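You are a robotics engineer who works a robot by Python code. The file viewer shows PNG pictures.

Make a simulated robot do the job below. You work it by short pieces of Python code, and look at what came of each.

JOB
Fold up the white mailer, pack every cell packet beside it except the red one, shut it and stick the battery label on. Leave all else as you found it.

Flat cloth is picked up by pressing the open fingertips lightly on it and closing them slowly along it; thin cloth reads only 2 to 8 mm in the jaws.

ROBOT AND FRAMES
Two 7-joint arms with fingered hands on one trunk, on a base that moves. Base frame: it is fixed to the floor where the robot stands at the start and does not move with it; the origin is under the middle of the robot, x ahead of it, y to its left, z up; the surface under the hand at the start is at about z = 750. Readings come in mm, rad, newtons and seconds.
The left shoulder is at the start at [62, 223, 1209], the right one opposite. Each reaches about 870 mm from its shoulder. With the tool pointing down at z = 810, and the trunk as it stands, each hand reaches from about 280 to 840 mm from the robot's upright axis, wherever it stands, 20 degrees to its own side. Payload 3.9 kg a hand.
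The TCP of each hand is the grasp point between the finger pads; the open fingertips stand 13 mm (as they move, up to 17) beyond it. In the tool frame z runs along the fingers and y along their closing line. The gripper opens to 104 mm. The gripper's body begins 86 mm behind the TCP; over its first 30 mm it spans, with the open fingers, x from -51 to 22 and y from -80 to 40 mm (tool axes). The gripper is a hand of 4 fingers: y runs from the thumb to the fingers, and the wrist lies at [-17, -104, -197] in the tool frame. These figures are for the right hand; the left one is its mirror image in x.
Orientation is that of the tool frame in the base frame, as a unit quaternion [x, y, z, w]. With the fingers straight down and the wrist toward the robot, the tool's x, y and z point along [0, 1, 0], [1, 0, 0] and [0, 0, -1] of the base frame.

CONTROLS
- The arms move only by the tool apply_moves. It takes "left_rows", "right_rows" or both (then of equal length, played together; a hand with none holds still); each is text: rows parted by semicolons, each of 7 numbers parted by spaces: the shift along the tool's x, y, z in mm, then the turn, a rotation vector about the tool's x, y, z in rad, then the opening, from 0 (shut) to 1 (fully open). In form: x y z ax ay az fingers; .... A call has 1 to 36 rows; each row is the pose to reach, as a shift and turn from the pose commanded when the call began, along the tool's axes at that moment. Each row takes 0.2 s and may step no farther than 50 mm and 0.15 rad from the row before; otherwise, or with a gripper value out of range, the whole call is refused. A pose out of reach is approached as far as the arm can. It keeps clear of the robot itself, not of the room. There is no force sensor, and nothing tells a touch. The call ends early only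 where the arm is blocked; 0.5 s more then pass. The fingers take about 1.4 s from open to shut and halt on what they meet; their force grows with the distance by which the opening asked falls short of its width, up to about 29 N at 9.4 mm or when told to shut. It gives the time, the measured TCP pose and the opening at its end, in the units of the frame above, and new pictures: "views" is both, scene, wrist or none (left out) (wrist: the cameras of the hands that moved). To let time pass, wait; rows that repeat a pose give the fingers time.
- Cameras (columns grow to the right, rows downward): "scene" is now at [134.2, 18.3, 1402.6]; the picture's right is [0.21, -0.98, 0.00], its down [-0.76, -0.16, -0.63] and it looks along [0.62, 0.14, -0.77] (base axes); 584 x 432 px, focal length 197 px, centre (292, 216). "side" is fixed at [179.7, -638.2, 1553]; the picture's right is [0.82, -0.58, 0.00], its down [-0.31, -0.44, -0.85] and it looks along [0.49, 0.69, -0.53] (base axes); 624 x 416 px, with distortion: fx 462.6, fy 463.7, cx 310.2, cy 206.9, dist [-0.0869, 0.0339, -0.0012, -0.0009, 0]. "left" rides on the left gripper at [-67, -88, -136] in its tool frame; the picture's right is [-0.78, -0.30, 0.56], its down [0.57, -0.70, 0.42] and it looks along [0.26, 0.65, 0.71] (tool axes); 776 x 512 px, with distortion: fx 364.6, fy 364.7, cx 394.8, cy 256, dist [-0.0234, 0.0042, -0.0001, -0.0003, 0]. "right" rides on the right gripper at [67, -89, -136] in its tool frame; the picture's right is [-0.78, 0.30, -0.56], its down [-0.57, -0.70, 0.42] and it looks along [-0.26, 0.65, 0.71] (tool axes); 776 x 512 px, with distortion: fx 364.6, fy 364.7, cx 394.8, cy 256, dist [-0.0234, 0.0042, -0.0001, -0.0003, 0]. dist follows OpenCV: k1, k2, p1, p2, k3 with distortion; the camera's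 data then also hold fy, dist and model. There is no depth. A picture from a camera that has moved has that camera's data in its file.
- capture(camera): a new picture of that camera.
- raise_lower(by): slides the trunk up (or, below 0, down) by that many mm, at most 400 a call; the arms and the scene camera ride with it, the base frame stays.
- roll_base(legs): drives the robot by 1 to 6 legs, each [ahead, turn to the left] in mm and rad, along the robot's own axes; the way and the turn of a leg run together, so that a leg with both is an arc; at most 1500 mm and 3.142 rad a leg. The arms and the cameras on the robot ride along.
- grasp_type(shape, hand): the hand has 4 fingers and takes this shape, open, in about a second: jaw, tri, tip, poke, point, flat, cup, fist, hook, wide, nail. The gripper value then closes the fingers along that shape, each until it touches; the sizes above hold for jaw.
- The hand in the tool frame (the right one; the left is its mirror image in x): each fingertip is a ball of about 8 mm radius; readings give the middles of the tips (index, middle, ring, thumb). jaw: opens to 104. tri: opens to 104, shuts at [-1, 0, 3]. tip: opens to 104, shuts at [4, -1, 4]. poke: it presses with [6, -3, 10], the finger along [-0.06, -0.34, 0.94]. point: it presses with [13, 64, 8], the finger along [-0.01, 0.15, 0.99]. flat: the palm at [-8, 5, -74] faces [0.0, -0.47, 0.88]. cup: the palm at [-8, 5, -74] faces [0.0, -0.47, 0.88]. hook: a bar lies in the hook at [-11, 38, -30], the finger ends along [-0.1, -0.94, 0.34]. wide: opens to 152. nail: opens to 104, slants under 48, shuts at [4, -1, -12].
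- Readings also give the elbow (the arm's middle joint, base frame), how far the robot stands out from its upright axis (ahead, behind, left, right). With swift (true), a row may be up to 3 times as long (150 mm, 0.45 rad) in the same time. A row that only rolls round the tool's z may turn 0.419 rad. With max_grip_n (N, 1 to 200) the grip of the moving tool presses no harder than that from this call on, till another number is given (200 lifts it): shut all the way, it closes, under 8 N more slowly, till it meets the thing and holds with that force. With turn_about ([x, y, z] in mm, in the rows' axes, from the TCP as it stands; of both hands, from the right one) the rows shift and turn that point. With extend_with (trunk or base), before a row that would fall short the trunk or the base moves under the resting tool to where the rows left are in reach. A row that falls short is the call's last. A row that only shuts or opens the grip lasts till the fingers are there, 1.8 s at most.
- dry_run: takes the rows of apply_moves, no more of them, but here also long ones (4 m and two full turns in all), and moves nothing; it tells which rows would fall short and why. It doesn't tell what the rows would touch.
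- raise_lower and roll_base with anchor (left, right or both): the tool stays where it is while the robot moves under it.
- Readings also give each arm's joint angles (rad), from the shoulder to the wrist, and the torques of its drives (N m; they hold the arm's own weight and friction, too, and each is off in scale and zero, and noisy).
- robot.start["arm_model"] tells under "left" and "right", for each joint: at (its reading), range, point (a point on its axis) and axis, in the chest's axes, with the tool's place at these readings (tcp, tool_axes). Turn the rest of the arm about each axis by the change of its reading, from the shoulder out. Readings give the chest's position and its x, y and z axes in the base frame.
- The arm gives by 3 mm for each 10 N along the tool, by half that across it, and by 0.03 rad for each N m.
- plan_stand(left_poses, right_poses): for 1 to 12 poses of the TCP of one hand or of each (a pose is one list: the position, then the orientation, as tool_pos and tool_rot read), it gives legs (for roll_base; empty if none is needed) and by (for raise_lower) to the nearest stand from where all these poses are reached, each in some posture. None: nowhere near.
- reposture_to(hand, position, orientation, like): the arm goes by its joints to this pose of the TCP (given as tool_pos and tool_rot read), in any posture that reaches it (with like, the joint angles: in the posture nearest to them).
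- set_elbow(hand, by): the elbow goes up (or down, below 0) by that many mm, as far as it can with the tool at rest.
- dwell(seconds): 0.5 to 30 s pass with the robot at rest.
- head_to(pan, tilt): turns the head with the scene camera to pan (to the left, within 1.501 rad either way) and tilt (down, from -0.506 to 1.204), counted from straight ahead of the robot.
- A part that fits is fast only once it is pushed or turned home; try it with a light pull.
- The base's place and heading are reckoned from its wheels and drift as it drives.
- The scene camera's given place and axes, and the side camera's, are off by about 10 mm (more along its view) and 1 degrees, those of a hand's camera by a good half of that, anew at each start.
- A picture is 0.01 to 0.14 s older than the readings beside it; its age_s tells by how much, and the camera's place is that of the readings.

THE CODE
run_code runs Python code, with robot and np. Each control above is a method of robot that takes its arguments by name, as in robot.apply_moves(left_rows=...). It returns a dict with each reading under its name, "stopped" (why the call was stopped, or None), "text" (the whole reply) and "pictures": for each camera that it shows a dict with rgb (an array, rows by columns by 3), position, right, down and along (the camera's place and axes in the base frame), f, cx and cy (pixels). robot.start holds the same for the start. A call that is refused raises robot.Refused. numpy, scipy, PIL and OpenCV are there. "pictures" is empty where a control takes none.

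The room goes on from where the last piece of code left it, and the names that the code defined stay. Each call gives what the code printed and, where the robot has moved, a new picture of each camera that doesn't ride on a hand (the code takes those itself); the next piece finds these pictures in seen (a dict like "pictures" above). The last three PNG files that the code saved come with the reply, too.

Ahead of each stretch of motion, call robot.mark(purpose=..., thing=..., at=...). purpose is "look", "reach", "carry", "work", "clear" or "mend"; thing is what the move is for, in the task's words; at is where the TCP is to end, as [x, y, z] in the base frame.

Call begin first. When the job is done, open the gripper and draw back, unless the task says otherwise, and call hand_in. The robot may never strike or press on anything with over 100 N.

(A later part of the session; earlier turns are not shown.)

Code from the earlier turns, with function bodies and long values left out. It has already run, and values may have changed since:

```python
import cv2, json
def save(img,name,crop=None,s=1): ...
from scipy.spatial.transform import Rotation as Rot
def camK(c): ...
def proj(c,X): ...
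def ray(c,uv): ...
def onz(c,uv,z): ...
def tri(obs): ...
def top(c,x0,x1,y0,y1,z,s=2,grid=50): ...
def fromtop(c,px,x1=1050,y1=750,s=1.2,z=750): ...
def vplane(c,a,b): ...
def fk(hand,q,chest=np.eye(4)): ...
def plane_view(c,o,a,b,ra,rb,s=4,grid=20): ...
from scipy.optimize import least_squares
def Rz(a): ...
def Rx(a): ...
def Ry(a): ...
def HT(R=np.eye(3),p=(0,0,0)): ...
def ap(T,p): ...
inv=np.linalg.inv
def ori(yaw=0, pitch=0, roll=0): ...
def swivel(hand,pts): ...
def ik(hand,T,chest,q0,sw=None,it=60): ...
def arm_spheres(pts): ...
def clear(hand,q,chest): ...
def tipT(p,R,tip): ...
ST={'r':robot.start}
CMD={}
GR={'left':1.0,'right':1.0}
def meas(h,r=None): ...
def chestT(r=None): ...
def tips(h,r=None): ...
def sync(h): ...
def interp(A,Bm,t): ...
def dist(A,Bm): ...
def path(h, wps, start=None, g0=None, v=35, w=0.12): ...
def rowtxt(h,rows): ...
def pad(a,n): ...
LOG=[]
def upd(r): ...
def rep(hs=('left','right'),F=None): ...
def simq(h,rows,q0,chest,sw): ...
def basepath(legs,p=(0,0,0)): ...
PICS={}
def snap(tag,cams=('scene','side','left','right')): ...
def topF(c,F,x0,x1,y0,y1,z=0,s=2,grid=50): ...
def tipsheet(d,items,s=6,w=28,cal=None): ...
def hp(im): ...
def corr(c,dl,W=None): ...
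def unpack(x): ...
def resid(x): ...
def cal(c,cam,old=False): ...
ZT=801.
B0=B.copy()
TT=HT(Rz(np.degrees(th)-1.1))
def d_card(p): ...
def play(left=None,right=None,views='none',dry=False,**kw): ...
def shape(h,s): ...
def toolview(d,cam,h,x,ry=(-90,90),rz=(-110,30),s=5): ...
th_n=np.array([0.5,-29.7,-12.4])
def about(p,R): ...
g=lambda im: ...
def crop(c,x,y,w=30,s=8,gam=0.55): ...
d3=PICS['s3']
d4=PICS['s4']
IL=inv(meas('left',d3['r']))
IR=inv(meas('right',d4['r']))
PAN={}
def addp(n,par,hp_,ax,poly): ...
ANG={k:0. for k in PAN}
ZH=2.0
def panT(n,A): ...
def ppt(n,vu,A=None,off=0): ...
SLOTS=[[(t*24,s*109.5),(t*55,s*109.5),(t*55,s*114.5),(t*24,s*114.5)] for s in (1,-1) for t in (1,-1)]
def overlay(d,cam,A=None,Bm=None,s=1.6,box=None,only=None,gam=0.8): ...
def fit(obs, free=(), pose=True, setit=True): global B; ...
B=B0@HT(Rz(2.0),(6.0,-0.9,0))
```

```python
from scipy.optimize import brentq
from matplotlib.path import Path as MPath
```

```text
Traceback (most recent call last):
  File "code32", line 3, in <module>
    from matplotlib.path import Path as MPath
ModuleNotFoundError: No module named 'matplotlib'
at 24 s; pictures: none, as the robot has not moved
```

```python
from scipy.optimize import brentq
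def chain(base,tip,Ls,sg):
    base=np.array(base,float);tip=np.array(tip,float);dv=tip[1:]-base[1:];D_=np.linalg.norm(dv)
    def pts(f):
        a=np.cumsum([0,-sg*f,-sg*0.78*f]);return np.cumsum(np.c_[np.sin(a),np.cos(a)]*np.array(Ls)[:,None],0)
    f=0 if D_>=sum(Ls) else brentq(lambda f:np.linalg.norm(pts(f)[-1])-D_,0,2.2)
    Q=pts(f);r=np.arctan2(dv[0],dv[1])-np.arctan2(Q[-1,0],Q[-1,1])
    Q=Q@np.array([[np.cos(r),-np.sin(r)],[np.sin(r),np.cos(r)]])*max(1,D_/sum(Ls))
    fr=np.cumsum(Ls)/sum(Ls)
    return np.vstack([base,np.c_[base[0]+(tip[0]-base[0])*fr,base[1:]+Q]])
def hand_sph(h,ft):
    ft=np.array(ft,float)*([1,1,1] if h=='right' else [-1,1,1]);S_=[];N=[]
    for i,(b,Ls,sg,rs) in enumerate([((12,30,-80),(48.3,23.8,15.9),1,(11,10,9,8)),((-11,31,-84),(51,25,16.5),1,(11,10,9,8)),((-34,30,-80),(48.3,23.8,15.9),1,(11,10,9,8)),((-5,-25,-97),(53,31,21.6),-1,(18,13,10,8.5))]):
        C=chain(b,ft[i],Ls,sg)
        for k in range(3):
            for t in (0,.33,.67): S_.append(np.r_[C[k]*(1-t)+C[k+1]*t,rs[k]*(1-t)+rs[k+1]*t]);N.append('imrt'[i]+str(k))
        S_.append(np.r_[C[3],rs[3]]);N.append('imrt'[i]+'T')
    for x in (9,-12,-34):
        for y,z in ((-45,-122),(-27,-113),(-9,-104),(8,-95),(24,-86)): S_.append([x,y,z,17]);N.append('palm')
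    S_+=[[-17,-62,-145,36],[70,-95,-143,24],[35,-85,-140,14]];N+=['flange','cam','cam']
    S_=np.array(S_,float)
    if h=='left': S_[:,0]*=-1
    return S_,N
def body(h,T,ft,q=None,chest=None):
    S_,N=hand_sph(h,ft);S_=np.c_[ap(T,S_[:,:3]),S_[:,3]]
    if q is not None:
        _,pts,ax=fk(h,q,chest);A=arm_spheres(pts);A[:,3]-=4
        A=np.vstack([A,np.r_[pts[5]+ax[5]*25,36],np.r_[pts[5]-ax[5]*25,36]]);S_=np.vstack([S_,A]);N=N+['arm']*len(A)
    return S_,N
def d_panel(n,X,A):
    Y=ap(inv(panT(n,A)),X);poly=PAN[n][3]
    din=np.array([-cv2.pointPolygonTest(poly.astype(np.float32),(float(y[0]),float(y[1])),True) for y in Y])
    return np.hypot(np.maximum(din,0),Y[:,2]-1.3)-1.3
def gap(a,b):
    Dm=np.linalg.norm(a[0][:,None,:3]-b[0][None,:,:3],axis=2)-a[0][:,None,3]-b[0][None,:,3];i,j=np.unravel_index(Dm.argmin(),Dm.shape)
    return round(Dm.min()),a[1][i],b[1][j]
def env(bd):
    p=ap(inv(TT),bd[0][:,:3]);r=bd[0][:,3]
    return int((d_card(p)-r).min()),int((545-p[:,1]-r).min()),round(float((p[:,2]-ZT-r).min()),1)
def boxgap(bd,A=None,Bm=None,lim=6,skip=('floor',)):
    A=ANG if A is None else A;X=ap(inv(B if Bm is None else Bm),bd[0][:,:3]);o={}
    for n in PAN:
        if n in skip: continue
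        dd=d_panel(n,X,A)-bd[0][:,3]
        if dd.min()<lim: o[n]=(round(float(dd.min()),1),bd[1][dd.argmin()])
    return o
def check(left=None,right=None,ftl=None,ftr=None,every=3,angs=None,sw=None,box=True):
    r=ST['r'];ch=chestT();q={h:r[h+'_joint angles'] for h in ('left','right')}
    R={'left':left or [(CMD['left'],0)],'right':right or [(CMD['right'],0)]};n=max(len(x) for x in R.values());R={h:pad(x,n) for h,x in R.items()}
    ft={'left':ftl,'right':ftr}
    for i in range(n):
        e={}
        for h in q: q[h],e[h]=ik(h,R[h][i][0],ch,q[h],None if sw is None else sw.get(h))
        if i%every==every-1 or i==n-1:
            bd={h:body(h,R[h][i][0],r[h+'_fingertips'] if ft[h] is None else (ft[h](R[h][i][1]) if callable(ft[h]) else ft[h]),q[h],ch) for h in q}
            A=ANG if angs is None else dict(ANG,**angs[min(i,len(angs)-1)])
            s='%2d hh%s'%(i,gap(bd['left'],bd['right']))
            for h,x in (('left',left),('right',right)):
                if x: s+=' | %s e%.0f sw%.0f j6 %.1f j7 %.1f env%s %s'%(h[0],e[h],swivel(h,fk(h,q[h],ch)[1]),q[h][5],q[h][6],env(bd[h]),boxgap(bd[h],A) if box else '')
            print(s)
FT_NAIL=[[10.1,27.0,-11.9],[-11.3,-2.7,-46.8],[-30.9,-7.5,-53.7],[0.5,-29.7,-12.4]]
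Rth=ori(-3,5);uN=52
rr=path('right',[(B@tipT((-163,0,26),ori(10,0),th_n),0.4,25),(B@tipT((-163,uN,14),Rth,th_n),0.4,20),(B@tipT((-160,uN,7.6),Rth,th_n),0.4,4),(B@tipT((-151,uN,7.6),Rth,th_n),0.4,3)])
check(right=rr,ftr=FT_NAIL)
play(right=rr,dry=True)
```

```text
2 hh(23, 'cam', 'palm') | r e0 sw-17 j6 -0.9 j7 1.2 env(118, 216, 13.5) {}
 5 hh(31, 'cam', 'palm') | r e0 sw-22 j6 -0.9 j7 1.5 env(141, 171, 2.3) {'F': (4.6, 'iT')}
 8 hh(31, 'cam', 'palm') | r e0 sw-21 j6 -0.9 j7 1.5 env(137, 169, -0.9) {'F': (-0.0, 'tT')}
 9 hh(30, 'cam', 'palm') | r e0 sw-20 j6 -0.9 j7 1.5 env(136, 169, -0.9) {'F': (-2.1, 'tT')}
DRY 10 ['every row is in reach']
at 24 s; pictures: scene, side
```

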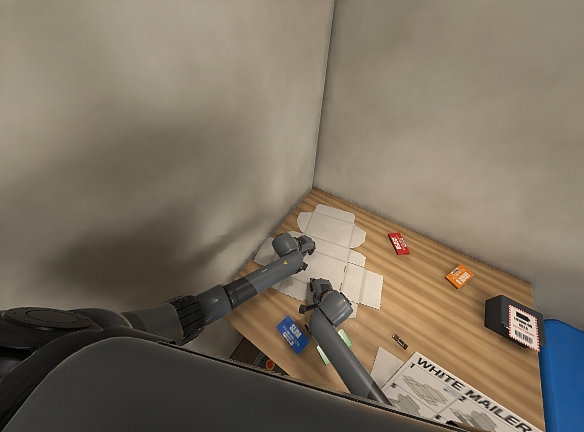

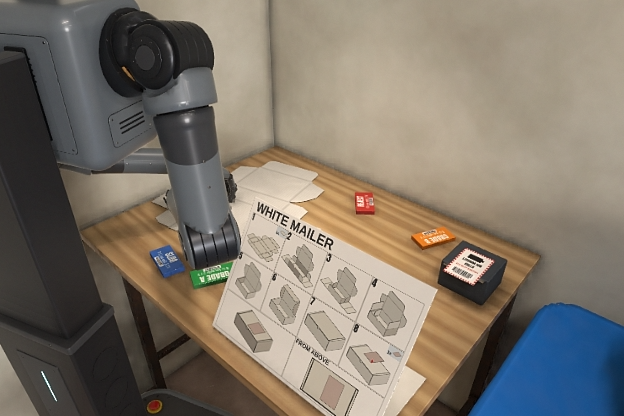

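```python
FT_JL=np.array([[-12.4,58.3,3.0],[11.3,59.9,4.2],[35.1,60.6,0.7],[-0.4,-59.5,0.9]])
FT_JR=np.array([[11.8,59.0,3.0],[-10.8,60.0,3.7],[-34.8,60.2,0.5],[-0.2,-60.2,1.0]])
def level(ft,yaw,v,u,z):
    n=np.cross(ft[0]-ft[3],ft[1]-ft[3]);n*=np.sign(n[2])/np.linalg.norm(n)
    Rl=Rot.align_vectors([[0,0,1.]],[n])[0].as_matrix()
    R=ori(yaw)@Rl;return HT(R,(v,u,z-(R@ft[3])[2]))
robot.mark(purpose='mend',thing='front wall of the mailer',at=ap(B,(-130,-55,0)).round().tolist())
up=CMD['left'].copy();up[2,3]+=14
rl=path('left',[(up,0.3,14),(B@level(FT_JL,-60,25,56,24),1.0),(B@level(FT_JL,-60,25,56,16),1.0,4),(B@level(FT_JL,-60,25,56,4.5),1.0,4)])
Rth=ori(-3,5);uN=-55
rr=path('right',[(B@tipT((-163,uN,18),Rth,th_n),0.4,5),(B@tipT((-161,uN,7.8),Rth,th_n),0.4,2.5)])
check(rl,rr,FT_JL,FT_NAIL,4)
play(rl,rr,dry=True)
play(rl,rr);rep();print(ST['r']['right_fingertips'])
d=snap('s9',('left','right'));save(overlay(d,'right'),'a.png')
```

```text
3 hh(88, 'cam', 'palm') | l e0 sw41 j6 -0.6 j7 -0.1 env(346, 14, 14.4) {} | r e0 sw-10 j6 -0.8 j7 1.1 env(83, 282, 12.6) {}
 7 hh(111, 'i1', 'i1') | l e0 sw57 j6 -0.6 j7 -0.5 env(378, -14, 11.5) {} | r e0 sw-17 j6 -0.8 j7 1.3 env(98, 275, 5.4) {}
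11 hh(110, 'i0', 'i1') | l e0 sw57 j6 -0.6 j7 -0.6 env(380, -6, -4.0) {'K': (-1.4, 'rT'), 'oL': (1.3, 'tT')} | r e0 sw-16 j6 -0.8 j7 1.4 env(96, 275, -0.7) {'F': (1.6, 'iT')}
DRY 12 ['every row is in reach']
STOP stopped in row 7 (left hand): the arm was blocked; the commanded pose is now the measured one {'stopped in row 7 (left hand)': 'the arm was blocked; the commanded pose is now the measured one'}
left jaw w 88.6 tcp [26.1 56.9 24.5] err [-3.3  3.7 -0. ] 0.005 sw 46 clr 409 -0 q [0.405, 0.419, -0.953, 1.361, 0.688, -0.632, -0.209]
   tips [[50.9, 11.6, 20.8], [67.6, 28.3, 21.5], [83.2, 42.8, 25.8], [-9.4, 95.7, 20.3]]
right nail w 40.8 tcp [-129.9  -52.1    8.8] err [ 1.4 -0.8 -0.1] 0.006 sw -7 clr 76 343 q [-0.339, 0.208, -0.84, 1.588, -0.822, -0.883, 1.314]
   tips [[-103.6, -42.1, 22.1], [-134.8, -64.1, 55.3], [-139.8, -83.8, 61.6], [-159.3, -52.7, 20.9]]
[[10.1, 27.0, -11.9], [-11.3, -2.7, -46.8], [-30.9, -7.5, -53.7], [-0.3, -28.8, -13.5]]
at 26 s; pictures: scene, side, a.png
```

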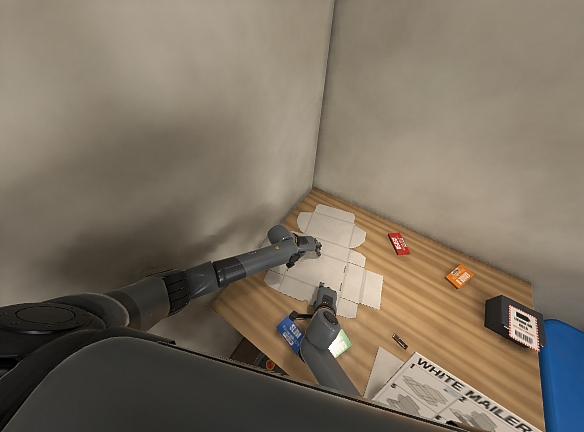

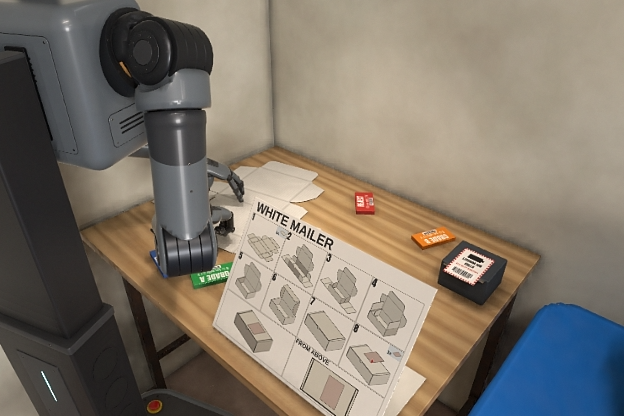

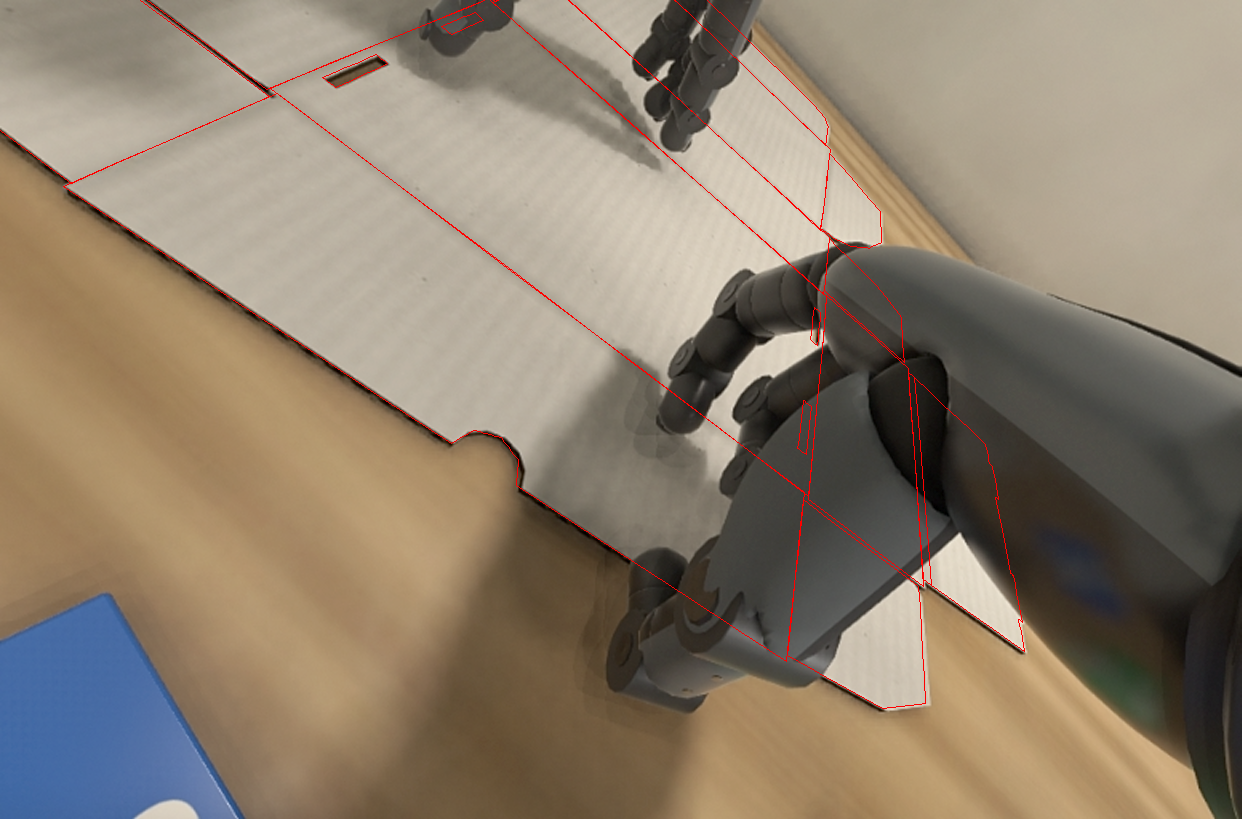

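```python
r=ST['r'];print(r['text'])
q0=r['left_joint angles'];ch=chestT()
for sw in (46,30,20,10,0,-10):
    q,e=ik('left',meas('left'),ch,q0,sw);pts=fk('left',q,ch)[1];print(sw,q,pts[3],ap(inv(ch),pts[3]),clear('left',q,ch))
```

```text
clock: 25.6
left_tool_pos: [654.7, 476.5, 825.5]
left_tool_rot: [0.838, 0.546, 0.02, -0.004]
left_gripper_width: 88.6
left_shape: jaw
left_fingertips: [[-12.2, 50.2, 4.0], [11.4, 49.0, 4.2], [32.8, 48.8, 0.7], [-0.3, -52.6, 3.4]]
left_joint angles: [0.405, 0.419, -0.953, 1.361, 0.688, -0.632, -0.209]
left_joint torques: [13.11, 0.44, 5.07, 5.79, -0.72, 0.61, 0.15]
left_elbow: [229.9, 539.8, 1144.1]
right_tool_pos: [556.3, 313.6, 809.8]
right_tool_rot: [0.543, 0.839, 0.024, 0.007]
right_gripper_width: 40.8
right_shape: nail
right_fingertips: [[10.1, 27.0, -11.9], [-11.3, -2.7, -46.8], [-30.9, -7.5, -53.7], [-0.3, -28.8, -13.5]]
right_joint angles: [-0.339, 0.208, -0.84, 1.588, -0.822, -0.883, 1.314]
right_joint torques: [0.36, -2.66, 0.08, 5.55, -1.21, 0.13, 0.01]
right_elbow: [348.4, -54.6, 1109.0]
left joints allow a turn about the tool's z of: [1.222, -1.047]
right joints allow a turn about the tool's z of: [0.524, -3.665]
trunk travel left (down, up): [-840.0, 100.0]
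robot x, y, heading: [222.4, 169.1, 0.564]
stands out: [603.0, 237.0, 388.0, 330.0]
chest position: [222.7, 168.5, 1386.9]
chest axes: [[0.8441, 0.5362, 0.0], [-0.5362, 0.8441, 0.0003], [0.0002, -0.0002, 1.0]]
head pan, tilt: [0.215, 0.883]
stopped in row 7 (left hand): the arm was blocked; the commanded pose is now the measured one
46 [ 0.4  0.4 -1.   1.4  0.7 -0.6 -0.2] [ 231.8  542.  1143.9] [ 208.   310.4 -243.1] (np.float64(408.01460854059906), np.float64(-1.5998067961188553))
30 [ 0.3  0.3 -0.7  1.4  0.6 -0.7 -0.4] [ 225.7  501.7 1122.9] [ 181.3  279.6 -264. ] (np.float64(403.5394411894363), np.float64(36.7873534237782))
20 [ 0.2  0.2 -0.6  1.3  0.6 -0.8 -0.5] [ 226.6  474.8 1114.1] [ 167.6  256.3 -272.9] (np.float64(397.24113202672186), np.float64(63.38655251519134))
10 [ 0.2  0.1 -0.5  1.3  0.5 -0.9 -0.6] [ 231.   447.5 1108.8] [ 156.6  230.9 -278.2] (np.float64(387.71665950951564), np.float64(90.65589380217233))
0 [ 0.2 -0.  -0.4  1.3  0.4 -0.9 -0.7] [ 238.7  420.7 1107.1] [ 148.7  204.2 -279.8] (np.float64(375.1695050490113), np.float64(90.65951525006733))
-10 [ 0.2 -0.1 -0.2  1.3  0.4 -1.  -0.8] [ 249.3  395.1 1109.1] [ 144.   176.9 -277.9] (np.float64(359.96677463068295), np.float64(90.67160484996162))
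at 26 s; pictures: none, as the robot has not moved
```

```python
WALL=553
def arm_spheres(pts):
    out=[]
    for t in np.linspace(0,1,7): out.append(np.r_[pts[1]*(1-t)+pts[3]*t,58])
    for t in np.linspace(0,1,10): out.append(np.r_[pts[3]*(1-t)+pts[5]*t,55-10*t])
    out.append(np.r_[pts[6],38]);out.append(np.r_[pts[3],72])
    return np.array(out)
def clear(hand,q,chest):
    F,pts,_=fk(hand,q,chest);s=arm_spheres(pts);p=ap(inv(TT),s[:,:3])
    return (d_card(p)-s[:,3]).min(),(WALL-p[:,1]-s[:,3]).min()
def env(bd):
    p=ap(inv(TT),bd[0][:,:3]);r=bd[0][:,3]
    return int((d_card(p)-r).min()),int(min((WALL-p[:,1]-r).min(),(1150-p[:,0]-r).min())),round(float((p[:,2]-ZT-r).min()),1)
def check(left=None,right=None,ftl=None,ftr=None,every=3,angs=None,sw=None,box=True,lim=(15,15,8),Bs=None):
    r=ST['r'];ch=chestT();q={h:r[h+'_joint angles'] for h in ('left','right')}
    R={'left':left or [(CMD['left'],GR['left'])],'right':right or [(CMD['right'],GR['right'])]};n=max(len(x) for x in R.values());R={h:pad(x,n) for h,x in R.items()}
    ft={'left':ftl,'right':ftr};ok=True
    for i in range(n):
        e={}
        for h in q: q[h],e[h]=ik(h,R[h][i][0],ch,q[h],None if sw is None else sw.get(h))
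        bd={h:body(h,R[h][i][0],r[h+'_fingertips'] if ft[h] is None else (ft[h](R[h][i][1]) if callable(ft[h]) else ft[h]),q[h],ch) for h in q}
        g=gap(bd['left'],bd['right']);en={h:env(bd[h]) for h in q}
        bad=g[0]<lim[2] or any(x and (en[h][0]<lim[0] or en[h][1]<lim[1] or e[h]>3) for h,x in (('left',left),('right',right)))
        if every and (i%every==every-1 or i==n-1) or (bad and ok):
            A=ANG if angs is None else dict(ANG,**angs[min(i,len(angs)-1)])
            s='%s%2d hh%s'%('BAD ' if bad else '',i,g)
            for h,x in (('left',left),('right',right)):
                if x: s+=' | %s e%.0f sw%.0f j6 %.1f j7 %.1f env%s %s'%(h[0],e[h],swivel(h,fk(h,q[h],ch)[1]),q[h][5],q[h][6],en[h],boxgap(bd[h],A,None if Bs is None else Bs[min(i,len(Bs)-1)]) if box else '')
            print(s.replace("'",""))
        ok=ok and not bad
    return ok
def go(left=None,right=None,kw={},**k):
    if not check(left,right,**k): print('NOT RUN');return False
    r=play(left,right,dry=True)
    if 'every row is in reach' not in r['text']: print('NOT RUN');return False
    play(left,right,**kw);rep([h for h,x in (('left',left),('right',right)) if x]);return True
robot.mark(purpose='mend',thing='left elbow off the wall',at=ST['r']['left_tool_pos'])
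r=upd(robot.set_elbow(hand='left',by=-33));print(r['stopped'],r['left_elbow'])
for h in ('left','right'): sync(h)
GR['left']=0.86
rep()
rl=path('left',[(B@level(FT_JL,-52,25,54,17),1.0,4),(B@level(FT_JL,-52,25,54,4.5),1.0,4)])
rr=path('right',[(B@tipT((-161.5,uN,14),Rth,th_n),0.4,5),(B@tipT((-161,uN,7.8),Rth,th_n),0.4,2.5)])
check(rl,rr,FT_JL,FT_NAIL,4)
```

```text
None [228.3, 469.2, 1113.0]
left jaw w 103.6 tcp [26.1 56.9 24.2] err [0.4 0.5 0.1] 0.003 sw 18 clr 396 64 q [0.241, 0.171, -0.59, 1.328, 0.572, -0.817, -0.539]
   tips [[56.3, 5.8, 21.5], [74.5, 20.9, 22.0], [91.9, 37.4, 24.6], [-13.8, 100.8, 22.1]]
right nail w 40.8 tcp [-130.1  -52.4    8.6] err [ 1.3 -1.1 -0.3] 0.005 sw -7 clr 75 351 q [-0.339, 0.208, -0.84, 1.588, -0.82, -0.883, 1.314]
   tips [[-103.7, -42.3, 21.9], [-134.9, -64.2, 55.1], [-139.9, -83.9, 61.5], [-159.5, -53.0, 20.7]]
 3 hh(105, cam, cam) | l e0 sw21 j6 -0.8 j7 -0.6 env(360, 63, 2.2) {K: (1.2, mT)} | r e0 sw-9 j6 -0.9 j7 1.4 env(83, 283, 1.4) {F: (3.7, iT)}
 5 hh(105, cam, palm) | l e0 sw20 j6 -0.8 j7 -0.6 env(361, 65, -4.0) {K: (-3.7, mT)} | r e0 sw-9 j6 -0.9 j7 1.4 env(83, 283, -0.7) {F: (1.6, iT)}
at 27 s; pictures: scene, side
```

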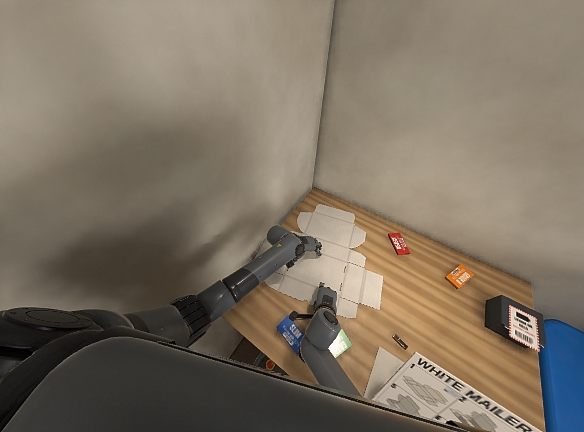

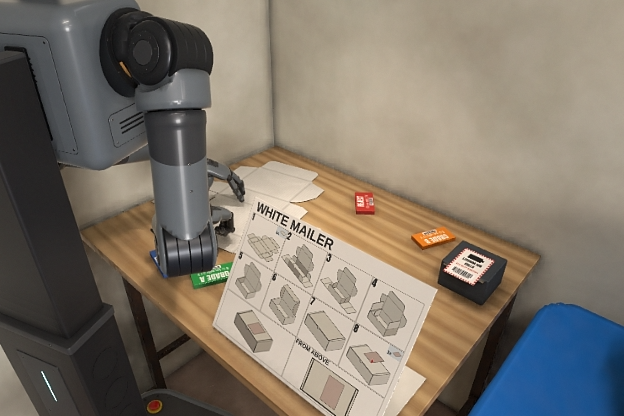

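```python
robot.mark(purpose='work',thing='front wall of the mailer',at=ap(B,(-122,-56,0)).round().tolist())
rl=path('left',[(B@level(FT_JL,-52,24,54,16),1.0,6),(B@level(FT_JL,-52,24,54,4.5),1.0,4)])
rr=path('right',[(B@tipT((-161.5,uN,13),Rth,th_n),0.4,5),(B@tipT((-161,uN,7.5),Rth,th_n),0.4,2),(B@tipT((-151,uN,7.5),Rth,th_n),0.4,2.5)])
go(rl,rr,ftl=FT_JL,ftr=FT_NAIL,every=0);print(ST['r']['right_fingertips'],ST['r']['right_joint torques'],ST['r']['left_fingertips'])
d=snap('s10',('left','right'));save(overlay(d,'right'),'a.png')
```

```text
DRY 9 ['every row is in reach']
left jaw w 104.0 tcp [25.6 54.1 10.8] err [1.6 0.1 4. ] 0.013 sw 25 clr 402 49 q [0.295, 0.223, -0.681, 1.274, 0.681, -0.744, -0.592]
   tips [[52.5, 0.5, 10.1], [72.9, 13.1, 8.8], [90.2, 28.4, 14.2], [-12.0, 102.5, 7.3]]
right nail w 41.5 tcp [-122.4  -57.    -2. ] err [-2.   0.1  0.3] 0.001 sw -6 clr 74 349 q [-0.311, 0.195, -0.834, 1.51, -0.895, -0.885, 1.436]
   tips [[-96.0, -48.3, 12.2], [-129.7, -67.9, 44.4], [-136.2, -87.2, 50.8], [-153.4, -54.7, 7.9]]
[[10.1, 27.0, -11.9], [-11.3, -2.7, -46.8], [-30.9, -7.5, -53.7], [0.6, -30.1, -12.6]] [4.01, -2.9, 0.9, 4.84, -1.54, 0.19, 0.12] [[-12.0, 58.7, 1.9], [11.7, 61.3, 4.7], [35.1, 60.1, 0.6], [0.1, -61.4, 1.5]]
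at 29 s; pictures: scene, side, a.png
```

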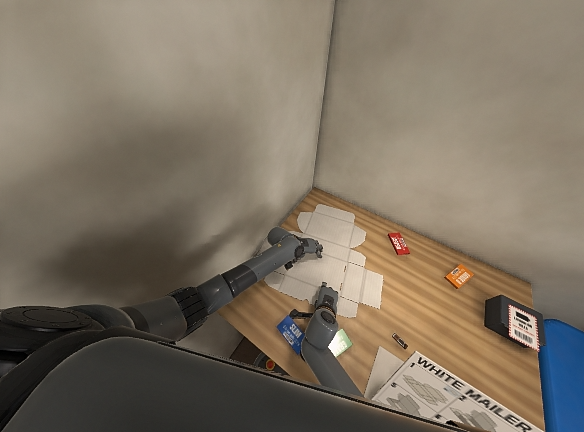

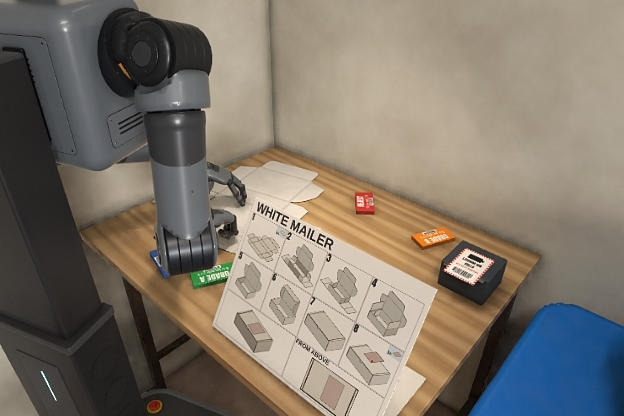

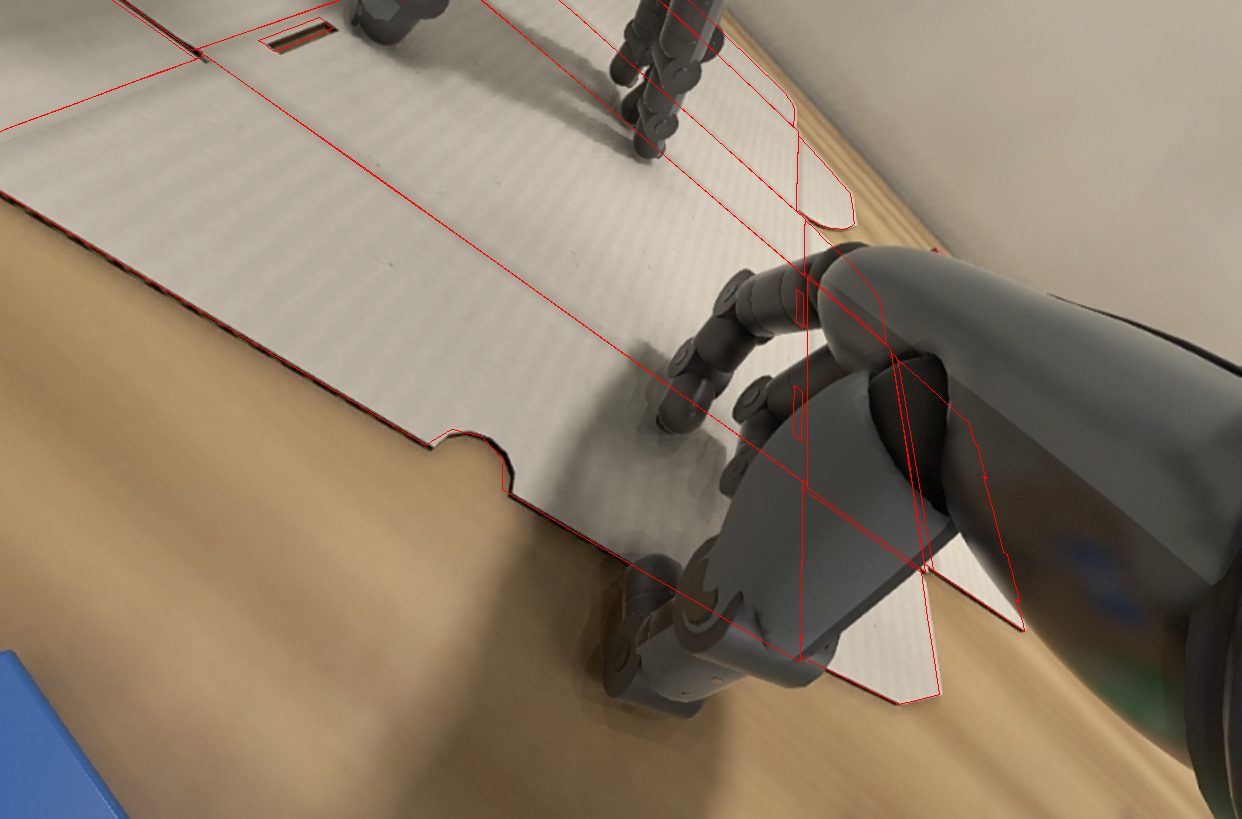

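```python
def nailF(ph,R=65.5): 
    ph=np.radians(ph);return B@tipT((-75.5-R*np.cos(ph)-6.5,uN,8.0+R*np.sin(ph)),Rth,th_n)
rr=[(B@tipT((-149,uN,7.5),Rth,th_n),0.4),(B@tipT((-147.5,uN,7.5),Rth,th_n),0.4)]+[(nailF(a),0.4) for a in (1,3,6,9,13)]
go(right=rr,ftr=FT_NAIL,every=0);print(ST['r']['right_fingertips'],ST['r']['right_joint torques'])
d=snap('s11',('left','right'));save(overlay(d,'right'),'a.png')
```

```text
DRY 7 ['every row is in reach']
right nail w 41.8 tcp [-116.2  -56.9   13.8] err [-1.   0.2  0.8] 0.002 sw -5 clr 74 349 q [-0.309, 0.208, -0.84, 1.566, -0.862, -0.92, 1.393]
   tips [[-89.9, -48.2, 28.1], [-123.6, -67.9, 60.2], [-130.0, -87.2, 66.6], [-146.3, -54.7, 26.1]]
[[10.1, 27.0, -11.9], [-11.3, -2.7, -46.8], [-30.9, -7.5, -53.7], [0.6, -29.0, -14.9]] [1.82, -2.98, 0.09, 4.75, -1.32, 0.12, 0.02]
at 32 s; pictures: scene, side, a.png
```

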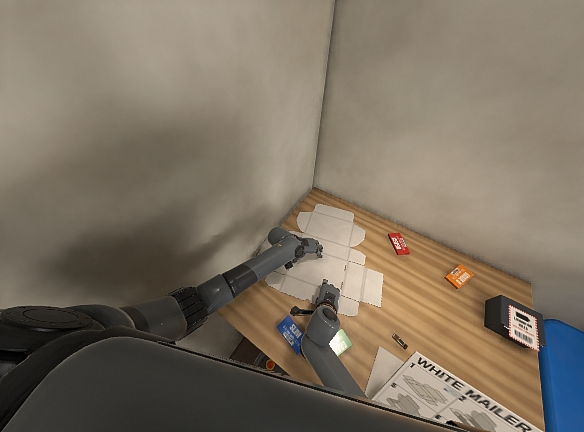

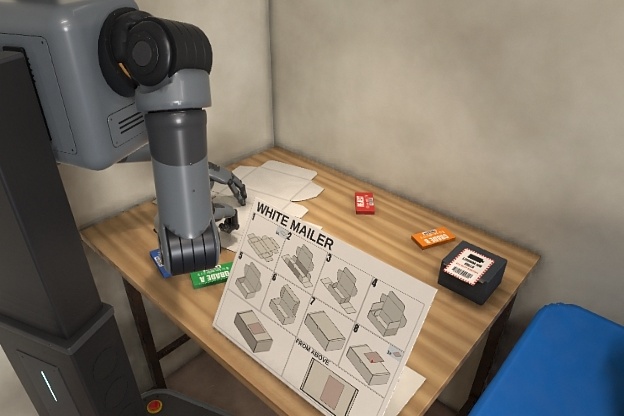

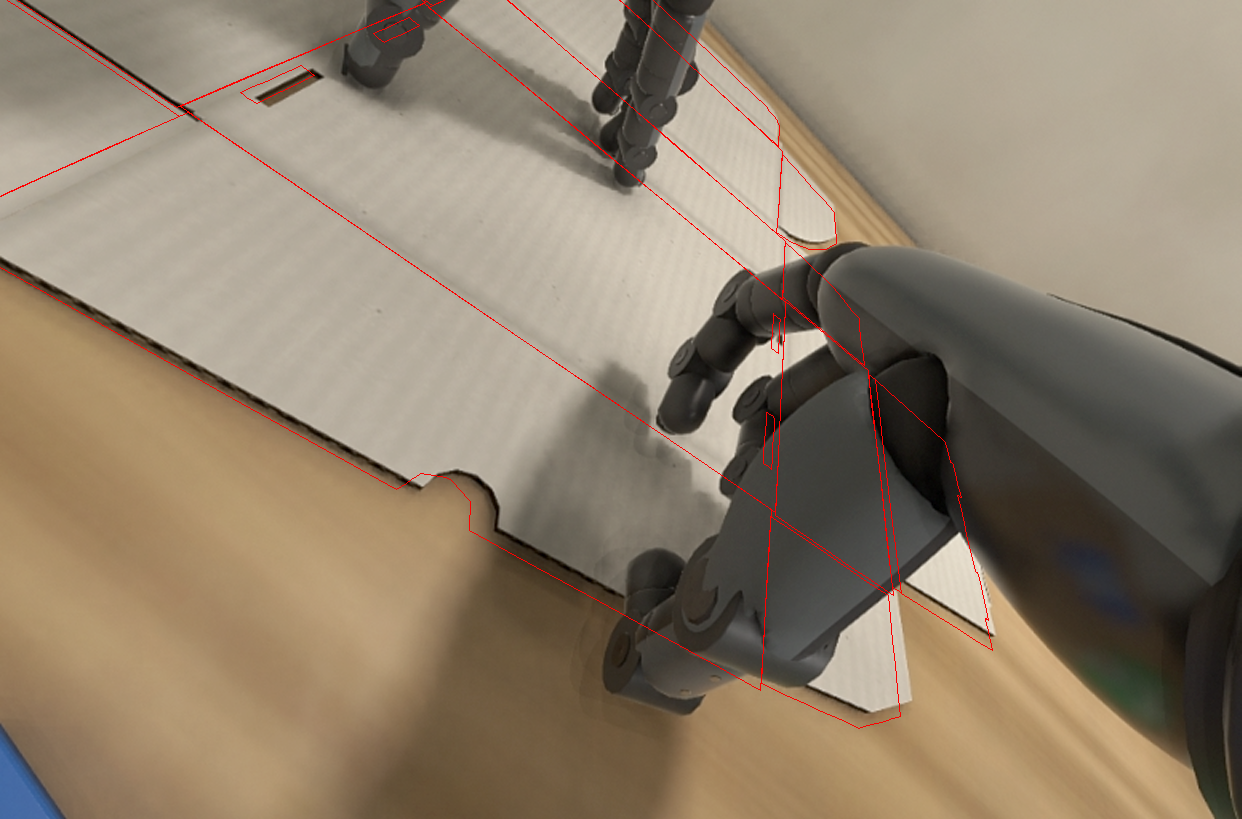

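```python
d=PICS['s11'];u_=lambda x,y,s=1.6,o=(0,0):((x+.5)/s-.5+o[0],(y+.5)/s-.5+o[1])
fit([(d,'right','F',(-146.5,10.5),u_(422,484)),(d,'right','F',(-146.5,-10.5),u_(498,526)),(d,'right','floor',(-39.5,112),u_(290,88)),(d,'right','eFR',(-129,-186.5),u_(912,700)),(d,'right','iR',(-70,-265.5),u_(996,634))],free=('F',))
save(overlay(d,'right',box=(150,200,650,500),s=2.5),'a.png')
print(ap(inv(TT),ap(B,[(70,265.5,0),(-70,265.5,0),(53,268.5,0)])))
```

```text
fit pose [ 3.3 -2.2  1.2] {'F': np.float64(2.4)} res [ 1.7  1.  -1.1 -1.1 -0.3  0.4 -0.3  0.  -2.2  1. ]
[[729.5 552.  801. ]
 [593.6 518.2 801. ]
 [712.3 550.8 801. ]]
at 32 s; pictures: a.png
```

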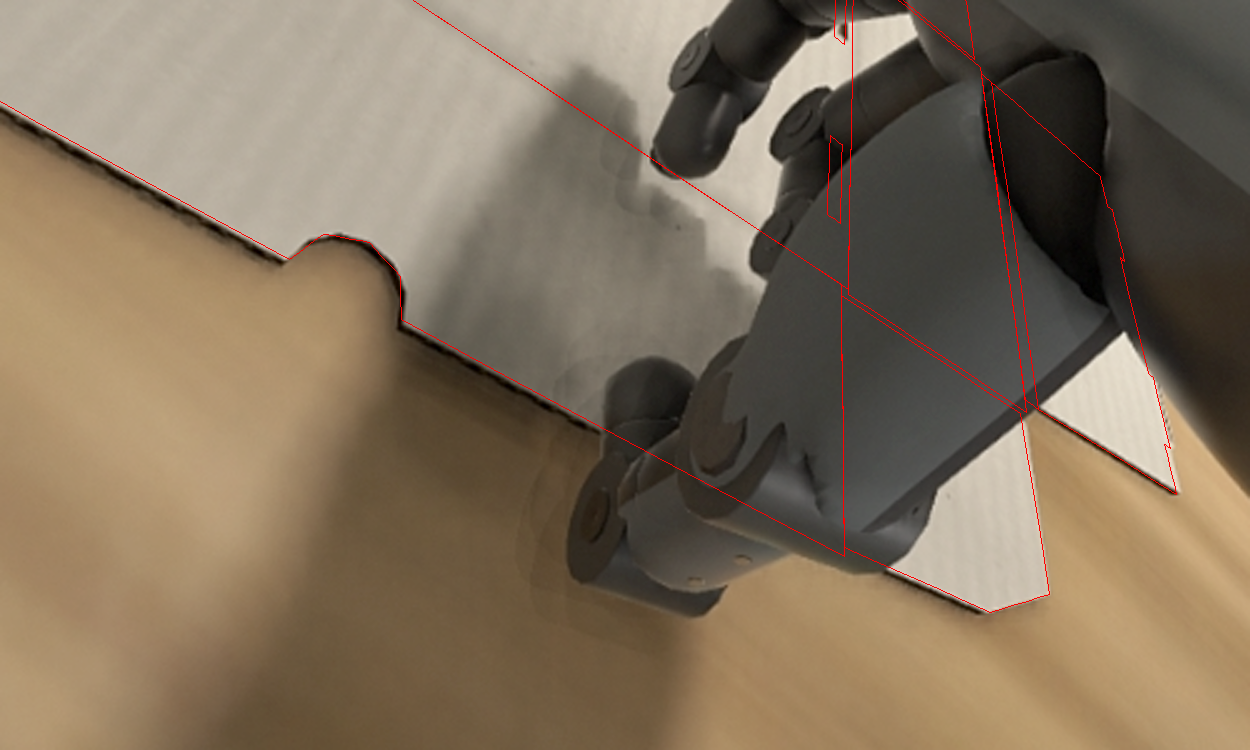

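```python
ANG['F']=0
robot.mark(purpose='mend',thing='front wall of the mailer',at=ap(B,(-118,-20,20)).round().tolist())
dn=CMD['left'].copy();dn[2,3]-=4.5
rl=path('left',[(dn,1.0,2)])
Rth=ori(25,6,5);uN=-32
rr=path('right',[(B@tipT((-163,uN-5,18),Rth,th_n),0.46,15),(B@tipT((-161,uN,8.0),Rth,th_n),0.41,4),(B@tipT((-151.5,uN,8.0),Rth,th_n),0.41,3)])
def nailF(ph,R): 
    ph=np.radians(ph);return B@tipT((-75.5-R*np.cos(ph)-9,uN,8.0+R*np.sin(ph)),Rth,th_n)
rr+=[(nailF(a,R),0.41) for a,R in ((1.5,66.3),(4,65.7),(8,65.2),(12,64.8),(16,64.5))]
go(rl,rr,ftl=FT_JL,ftr=FT_NAIL,every=0);print(ST['r']['right_fingertips'],ST['r']['right_joint torques'])
d=snap('s12',('left','right'));save(overlay(d,'right'),'a.png')
```

```text
DRY 17 ['every row is in reach']
left jaw w 94.0 tcp [25.  54.9 12. ] err [ 3.  -0.8  9.7] 0.010 sw 26 clr 401 49 q [0.3, 0.222, -0.682, 1.265, 0.679, -0.742, -0.592]
   tips [[50.5, 0.7, 11.2], [68.5, 13.6, 10.2], [88.9, 27.7, 15.2], [-10.5, 101.8, 9.1]]
right nail w 42.8 tcp [-119.5  -18.3   15.2] err [-0.8  0.4 -1.3] 0.005 sw 20 clr 20 363 q [-0.152, 0.449, -0.969, 1.641, -0.517, -0.609, 1.094]
   tips [[-99.0, 0.1, 31.2], [-119.8, -34.9, 58.6], [-116.6, -56.0, 64.8], [-147.9, -31.8, 24.7]]
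[[9.4, 27.8, -12.3], [-11.0, -2.4, -45.1], [-30.9, -7.5, -53.7], [0.5, -30.3, -12.8]] [4.18, -1.6, 1.62, 4.81, -1.14, 0.37, 0.07]
at 37 s; pictures: scene, side, a.png
```

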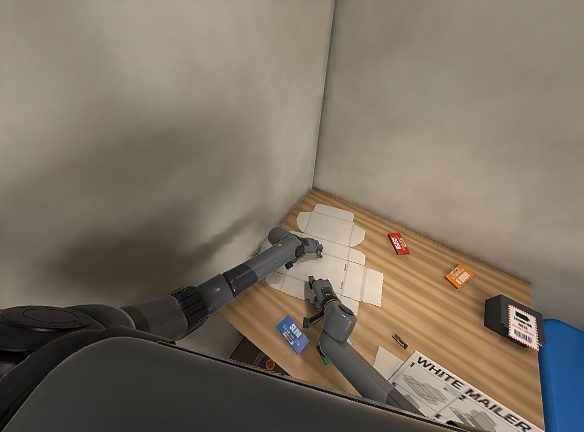

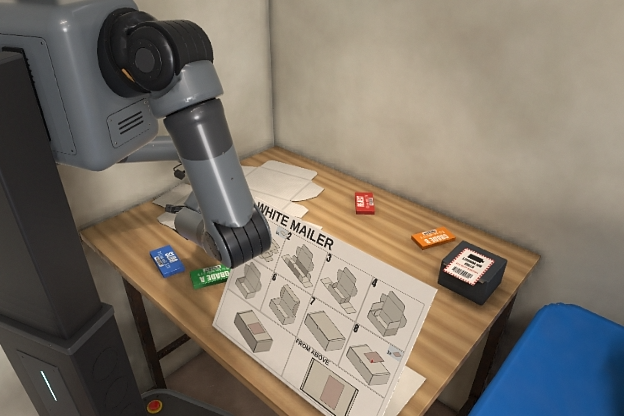

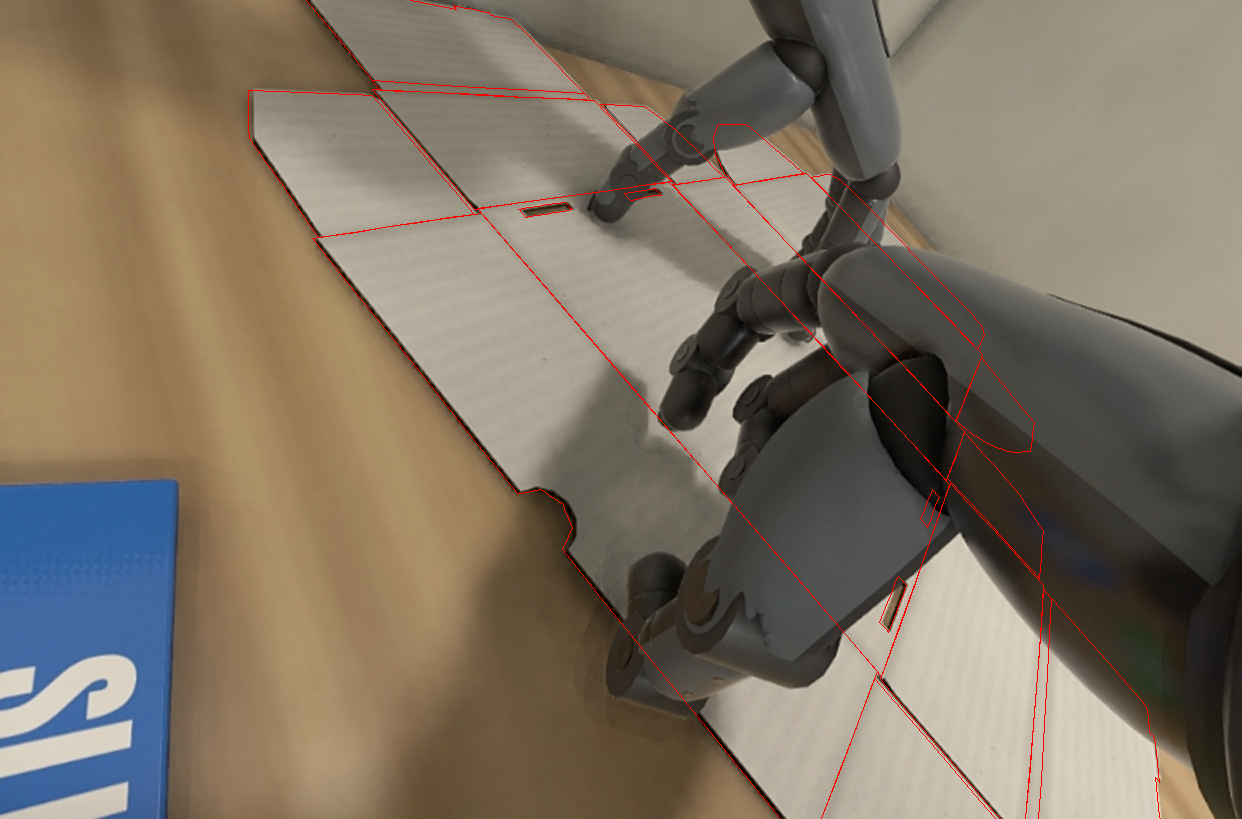

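```python
save(np.vstack([g(PICS['s10']['left']['rgb']),g(PICS['s12']['left']['rgb'])]),'a.png',None,1.3)
```

```text
at 37 s; pictures: a.png
```

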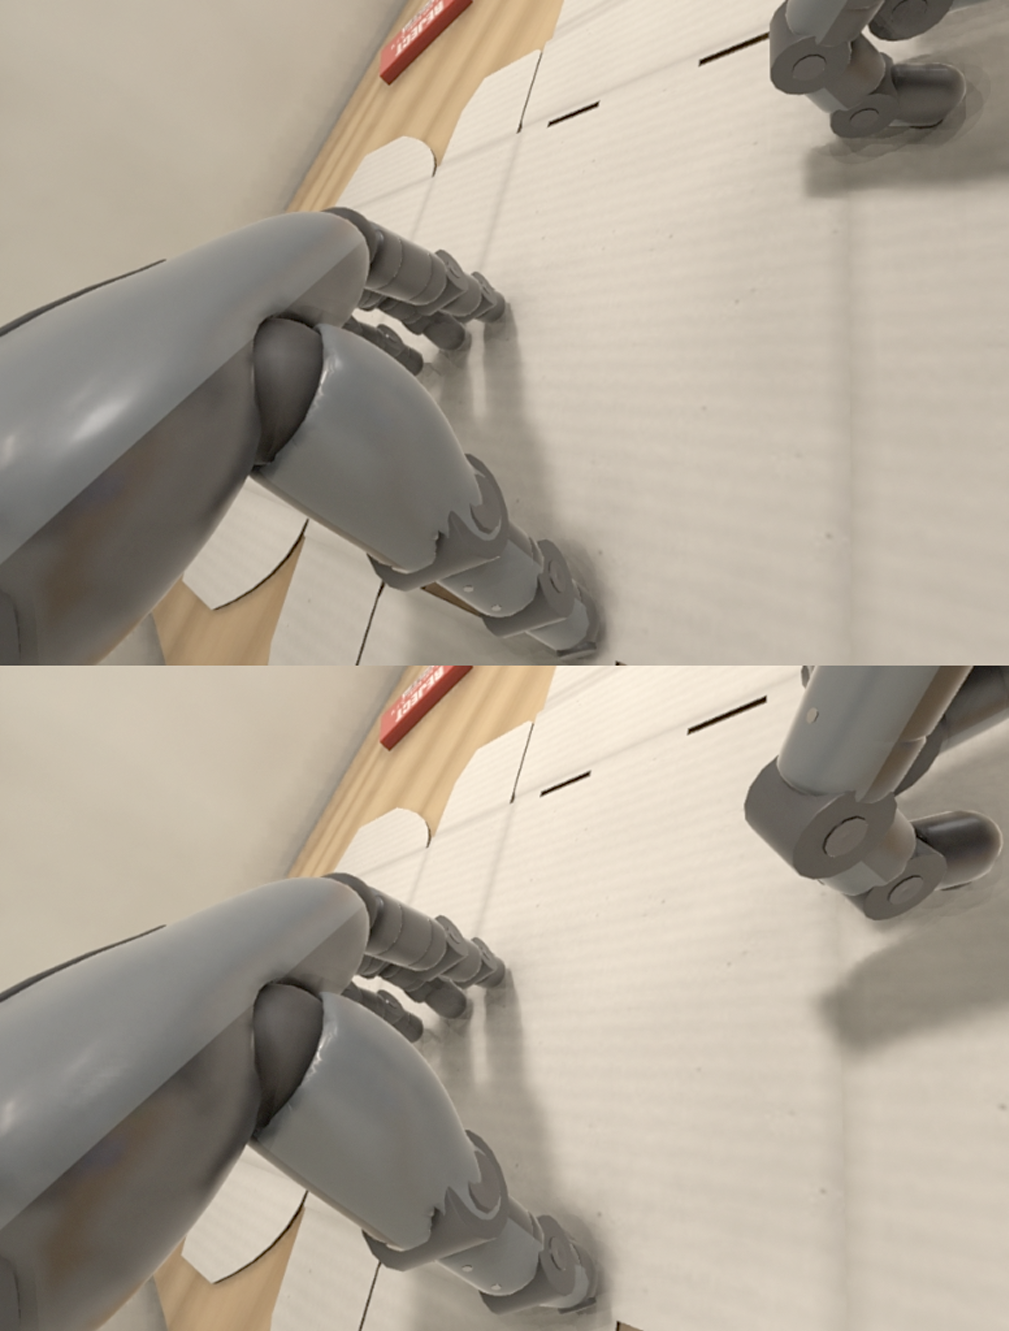

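```python
def wrist_rows(h,r):
    F,pts,ax=fk(h,r[h+'_joint angles'],chestT(r));R=F[:3,:3]
    A=np.zeros((3,6))
    for k in range(3):
        for j in range(3): A[k,j]=ax[4+k]@np.cross(R[:,j],[0,0,1.])
        A[k,3+k]=1
    return A,np.array(r[h+'_joint torques'][4:]),pts[5],ax[4:]
for i,r in enumerate(LOG): print(i,r['clock'],r['right_joint torques'],ap(inv(B),tips('right',r)[3]),r['left_joint torques'][4:])
```

```text
0 3.4 [9.23, 7.6, 5.36, 3.08, -0.6, 0.38, 0.07] [-599.3 -726.7  385.8] [-0.38, 0.47, 0.13]
1 7.1 [10.1, 1.49, 4.5, 3.7, -1.03, 0.45, 0.04] [-467.7 -452.5  324.6] [-0.79, 0.64, 0.07]
2 11.5 [10.45, 1.54, 4.95, 3.85, -0.89, 0.41, 0.07] [ -49.5 -175.8  325. ] [-0.78, 0.58, 0.07]
3 12.4 [9.95, 1.73, 4.01, 3.88, -1.0, 0.49, 0.07] [ -52.  -175.3  324.9] [-0.84, 0.68, 0.06]
4 15.7 [-0.23, -1.33, 0.65, 5.54, -1.16, 0.47, -0.02] [-163.3  -68.4  172.1] [-0.95, 0.64, 0.07]
5 18.5 [0.34, -3.0, -0.51, 5.19, -1.0, 0.26, 0.06] [-176.2  -34.5   15. ] [-0.17, 0.05, -0.02]
6 19.6 [0.24, -3.47, -0.29, 5.36, -0.97, 0.27, 0.03] [-170.   -33.3    7.9] [-0.3, -0.11, -0.01]
7 20.5 [1.34, -3.25, -0.37, 4.69, -0.78, 0.22, -0.03] [-169.6  -32.     8.7] [-0.49, 0.02, -0.01]
8 21.8 [4.48, -3.82, 1.2, 5.22, -1.52, 0.4, 0.1] [-163.2  -34.5    9.7] [-0.35, -0.11, -0.03]
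9 23.9 [4.3, -3.17, 0.63, 5.1, -1.26, 0.26, 0.07] [-152.9  -31.9   27.8] [-0.62, -0.21, -0.12]
10 25.6 [0.36, -2.66, 0.08, 5.55, -1.21, 0.13, 0.01] [-163.7  -47.    20.9] [-0.72, 0.61, 0.15]
11 26.9 [1.87, -3.48, -0.11, 5.01, -1.23, 0.19, 0.08] [-163.8  -47.3   20.7] [-0.6, 0.66, 0.12]
12 29.1 [4.01, -2.9, 0.9, 4.84, -1.54, 0.19, 0.12] [-157.7  -49.2    7.9] [-0.29, -0.01, -0.03]
13 31.1 [1.82, -2.98, 0.09, 4.75, -1.32, 0.12, 0.02] [-150.7  -49.3   26.1] [-0.04, -0.06, 0.09]
14 36.7 [4.18, -1.6, 1.62, 4.81, -1.14, 0.37, 0.07] [-147.9  -31.8   24.7] [-0.32, -0.59, -0.08]
at 37 s; pictures: none, as the robot has not moved
```

```python
GRAV={}
for h,idx in (('right',[0,1,2,3,4,5,10,11,13,14]),('left',[0,1,2,3,4,10,11])):
    W_=[wrist_rows(h,LOG[i]) for i in idx];A=np.vstack([w[0] for w in W_]);b=np.concatenate([w[1] for w in W_])
    x=np.linalg.solve(A.T@A+1e-3*np.eye(6),A.T@b);GRAV[h]=x;print(h,x.round(2).tolist(),np.std(A@x-b))
def force(h,i=3,r=None):
    r=r or ST['r'];A,t,w,ax=wrist_rows(h,r);dt=t-A@GRAV[h];p=(tips(h,r)[i]-w)/1000
    J=np.cross(ax,p);F=np.linalg.pinv(J,0.15)@dt
    return inv(B)[:3,:3]@F   # force the finger exerts (part across the wrist-tip line), box axes
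print([force('right',3,LOG[i]) for i in (6,7,8,9,12,13)])
Rth=ori(12,7,0);uN=-35
rr=path('right',[(B@tipT((-162,uN,17),Rth,th_n),0.41,12),(B@tipT((-160,uN,7.0),Rth,th_n),0.41,4),(B@tipT((-146,uN,7.0),Rth,th_n),0.41,3)])
go(right=rr,ftr=FT_NAIL,every=0);print(ST['r']['right_fingertips'],force('right'))
d=snap('s13',('left','right'));save(overlay(d,'right',box=(200,230,600,500),s=3),'a.png')
```

```text
right [0.19, 0.59, 0.82, -0.89, -0.16, -0.07] 0.05366231675367749
left [-0.0, 0.75, 1.55, -0.77, -0.11, 0.1] 0.05085674393762603
[array([-0.9,  0.1, -0.4]), array([-2.5,  0.1, -1.2]), array([ 3.6, -0.3,  1.6]), array([ 1.3, -1.2, -0. ]), array([1.7, 0.3, 0.9]), array([0.1, 0.1, 0. ])]
DRY 11 ['every row is in reach']
right nail w 46.3 tcp [-120.3  -27.5   -0.9] err [-4.7  1.5  0.8] 0.008 sw 3 clr 54 350 q [-0.241, 0.276, -0.887, 1.515, -0.805, -0.728, 1.267]
   tips [[-96.6, -12.9, 14.5], [-125.5, -39.7, 43.7], [-127.3, -60.4, 51.7], [-153.3, -34.0, 7.7]]
[[9.4, 27.8, -12.3], [-11.0, -2.4, -45.1], [-30.9, -7.5, -53.7], [0.4, -32.4, -12.4]] [4.  0.1 2.1]
at 42 s; pictures: scene, side, a.png
```

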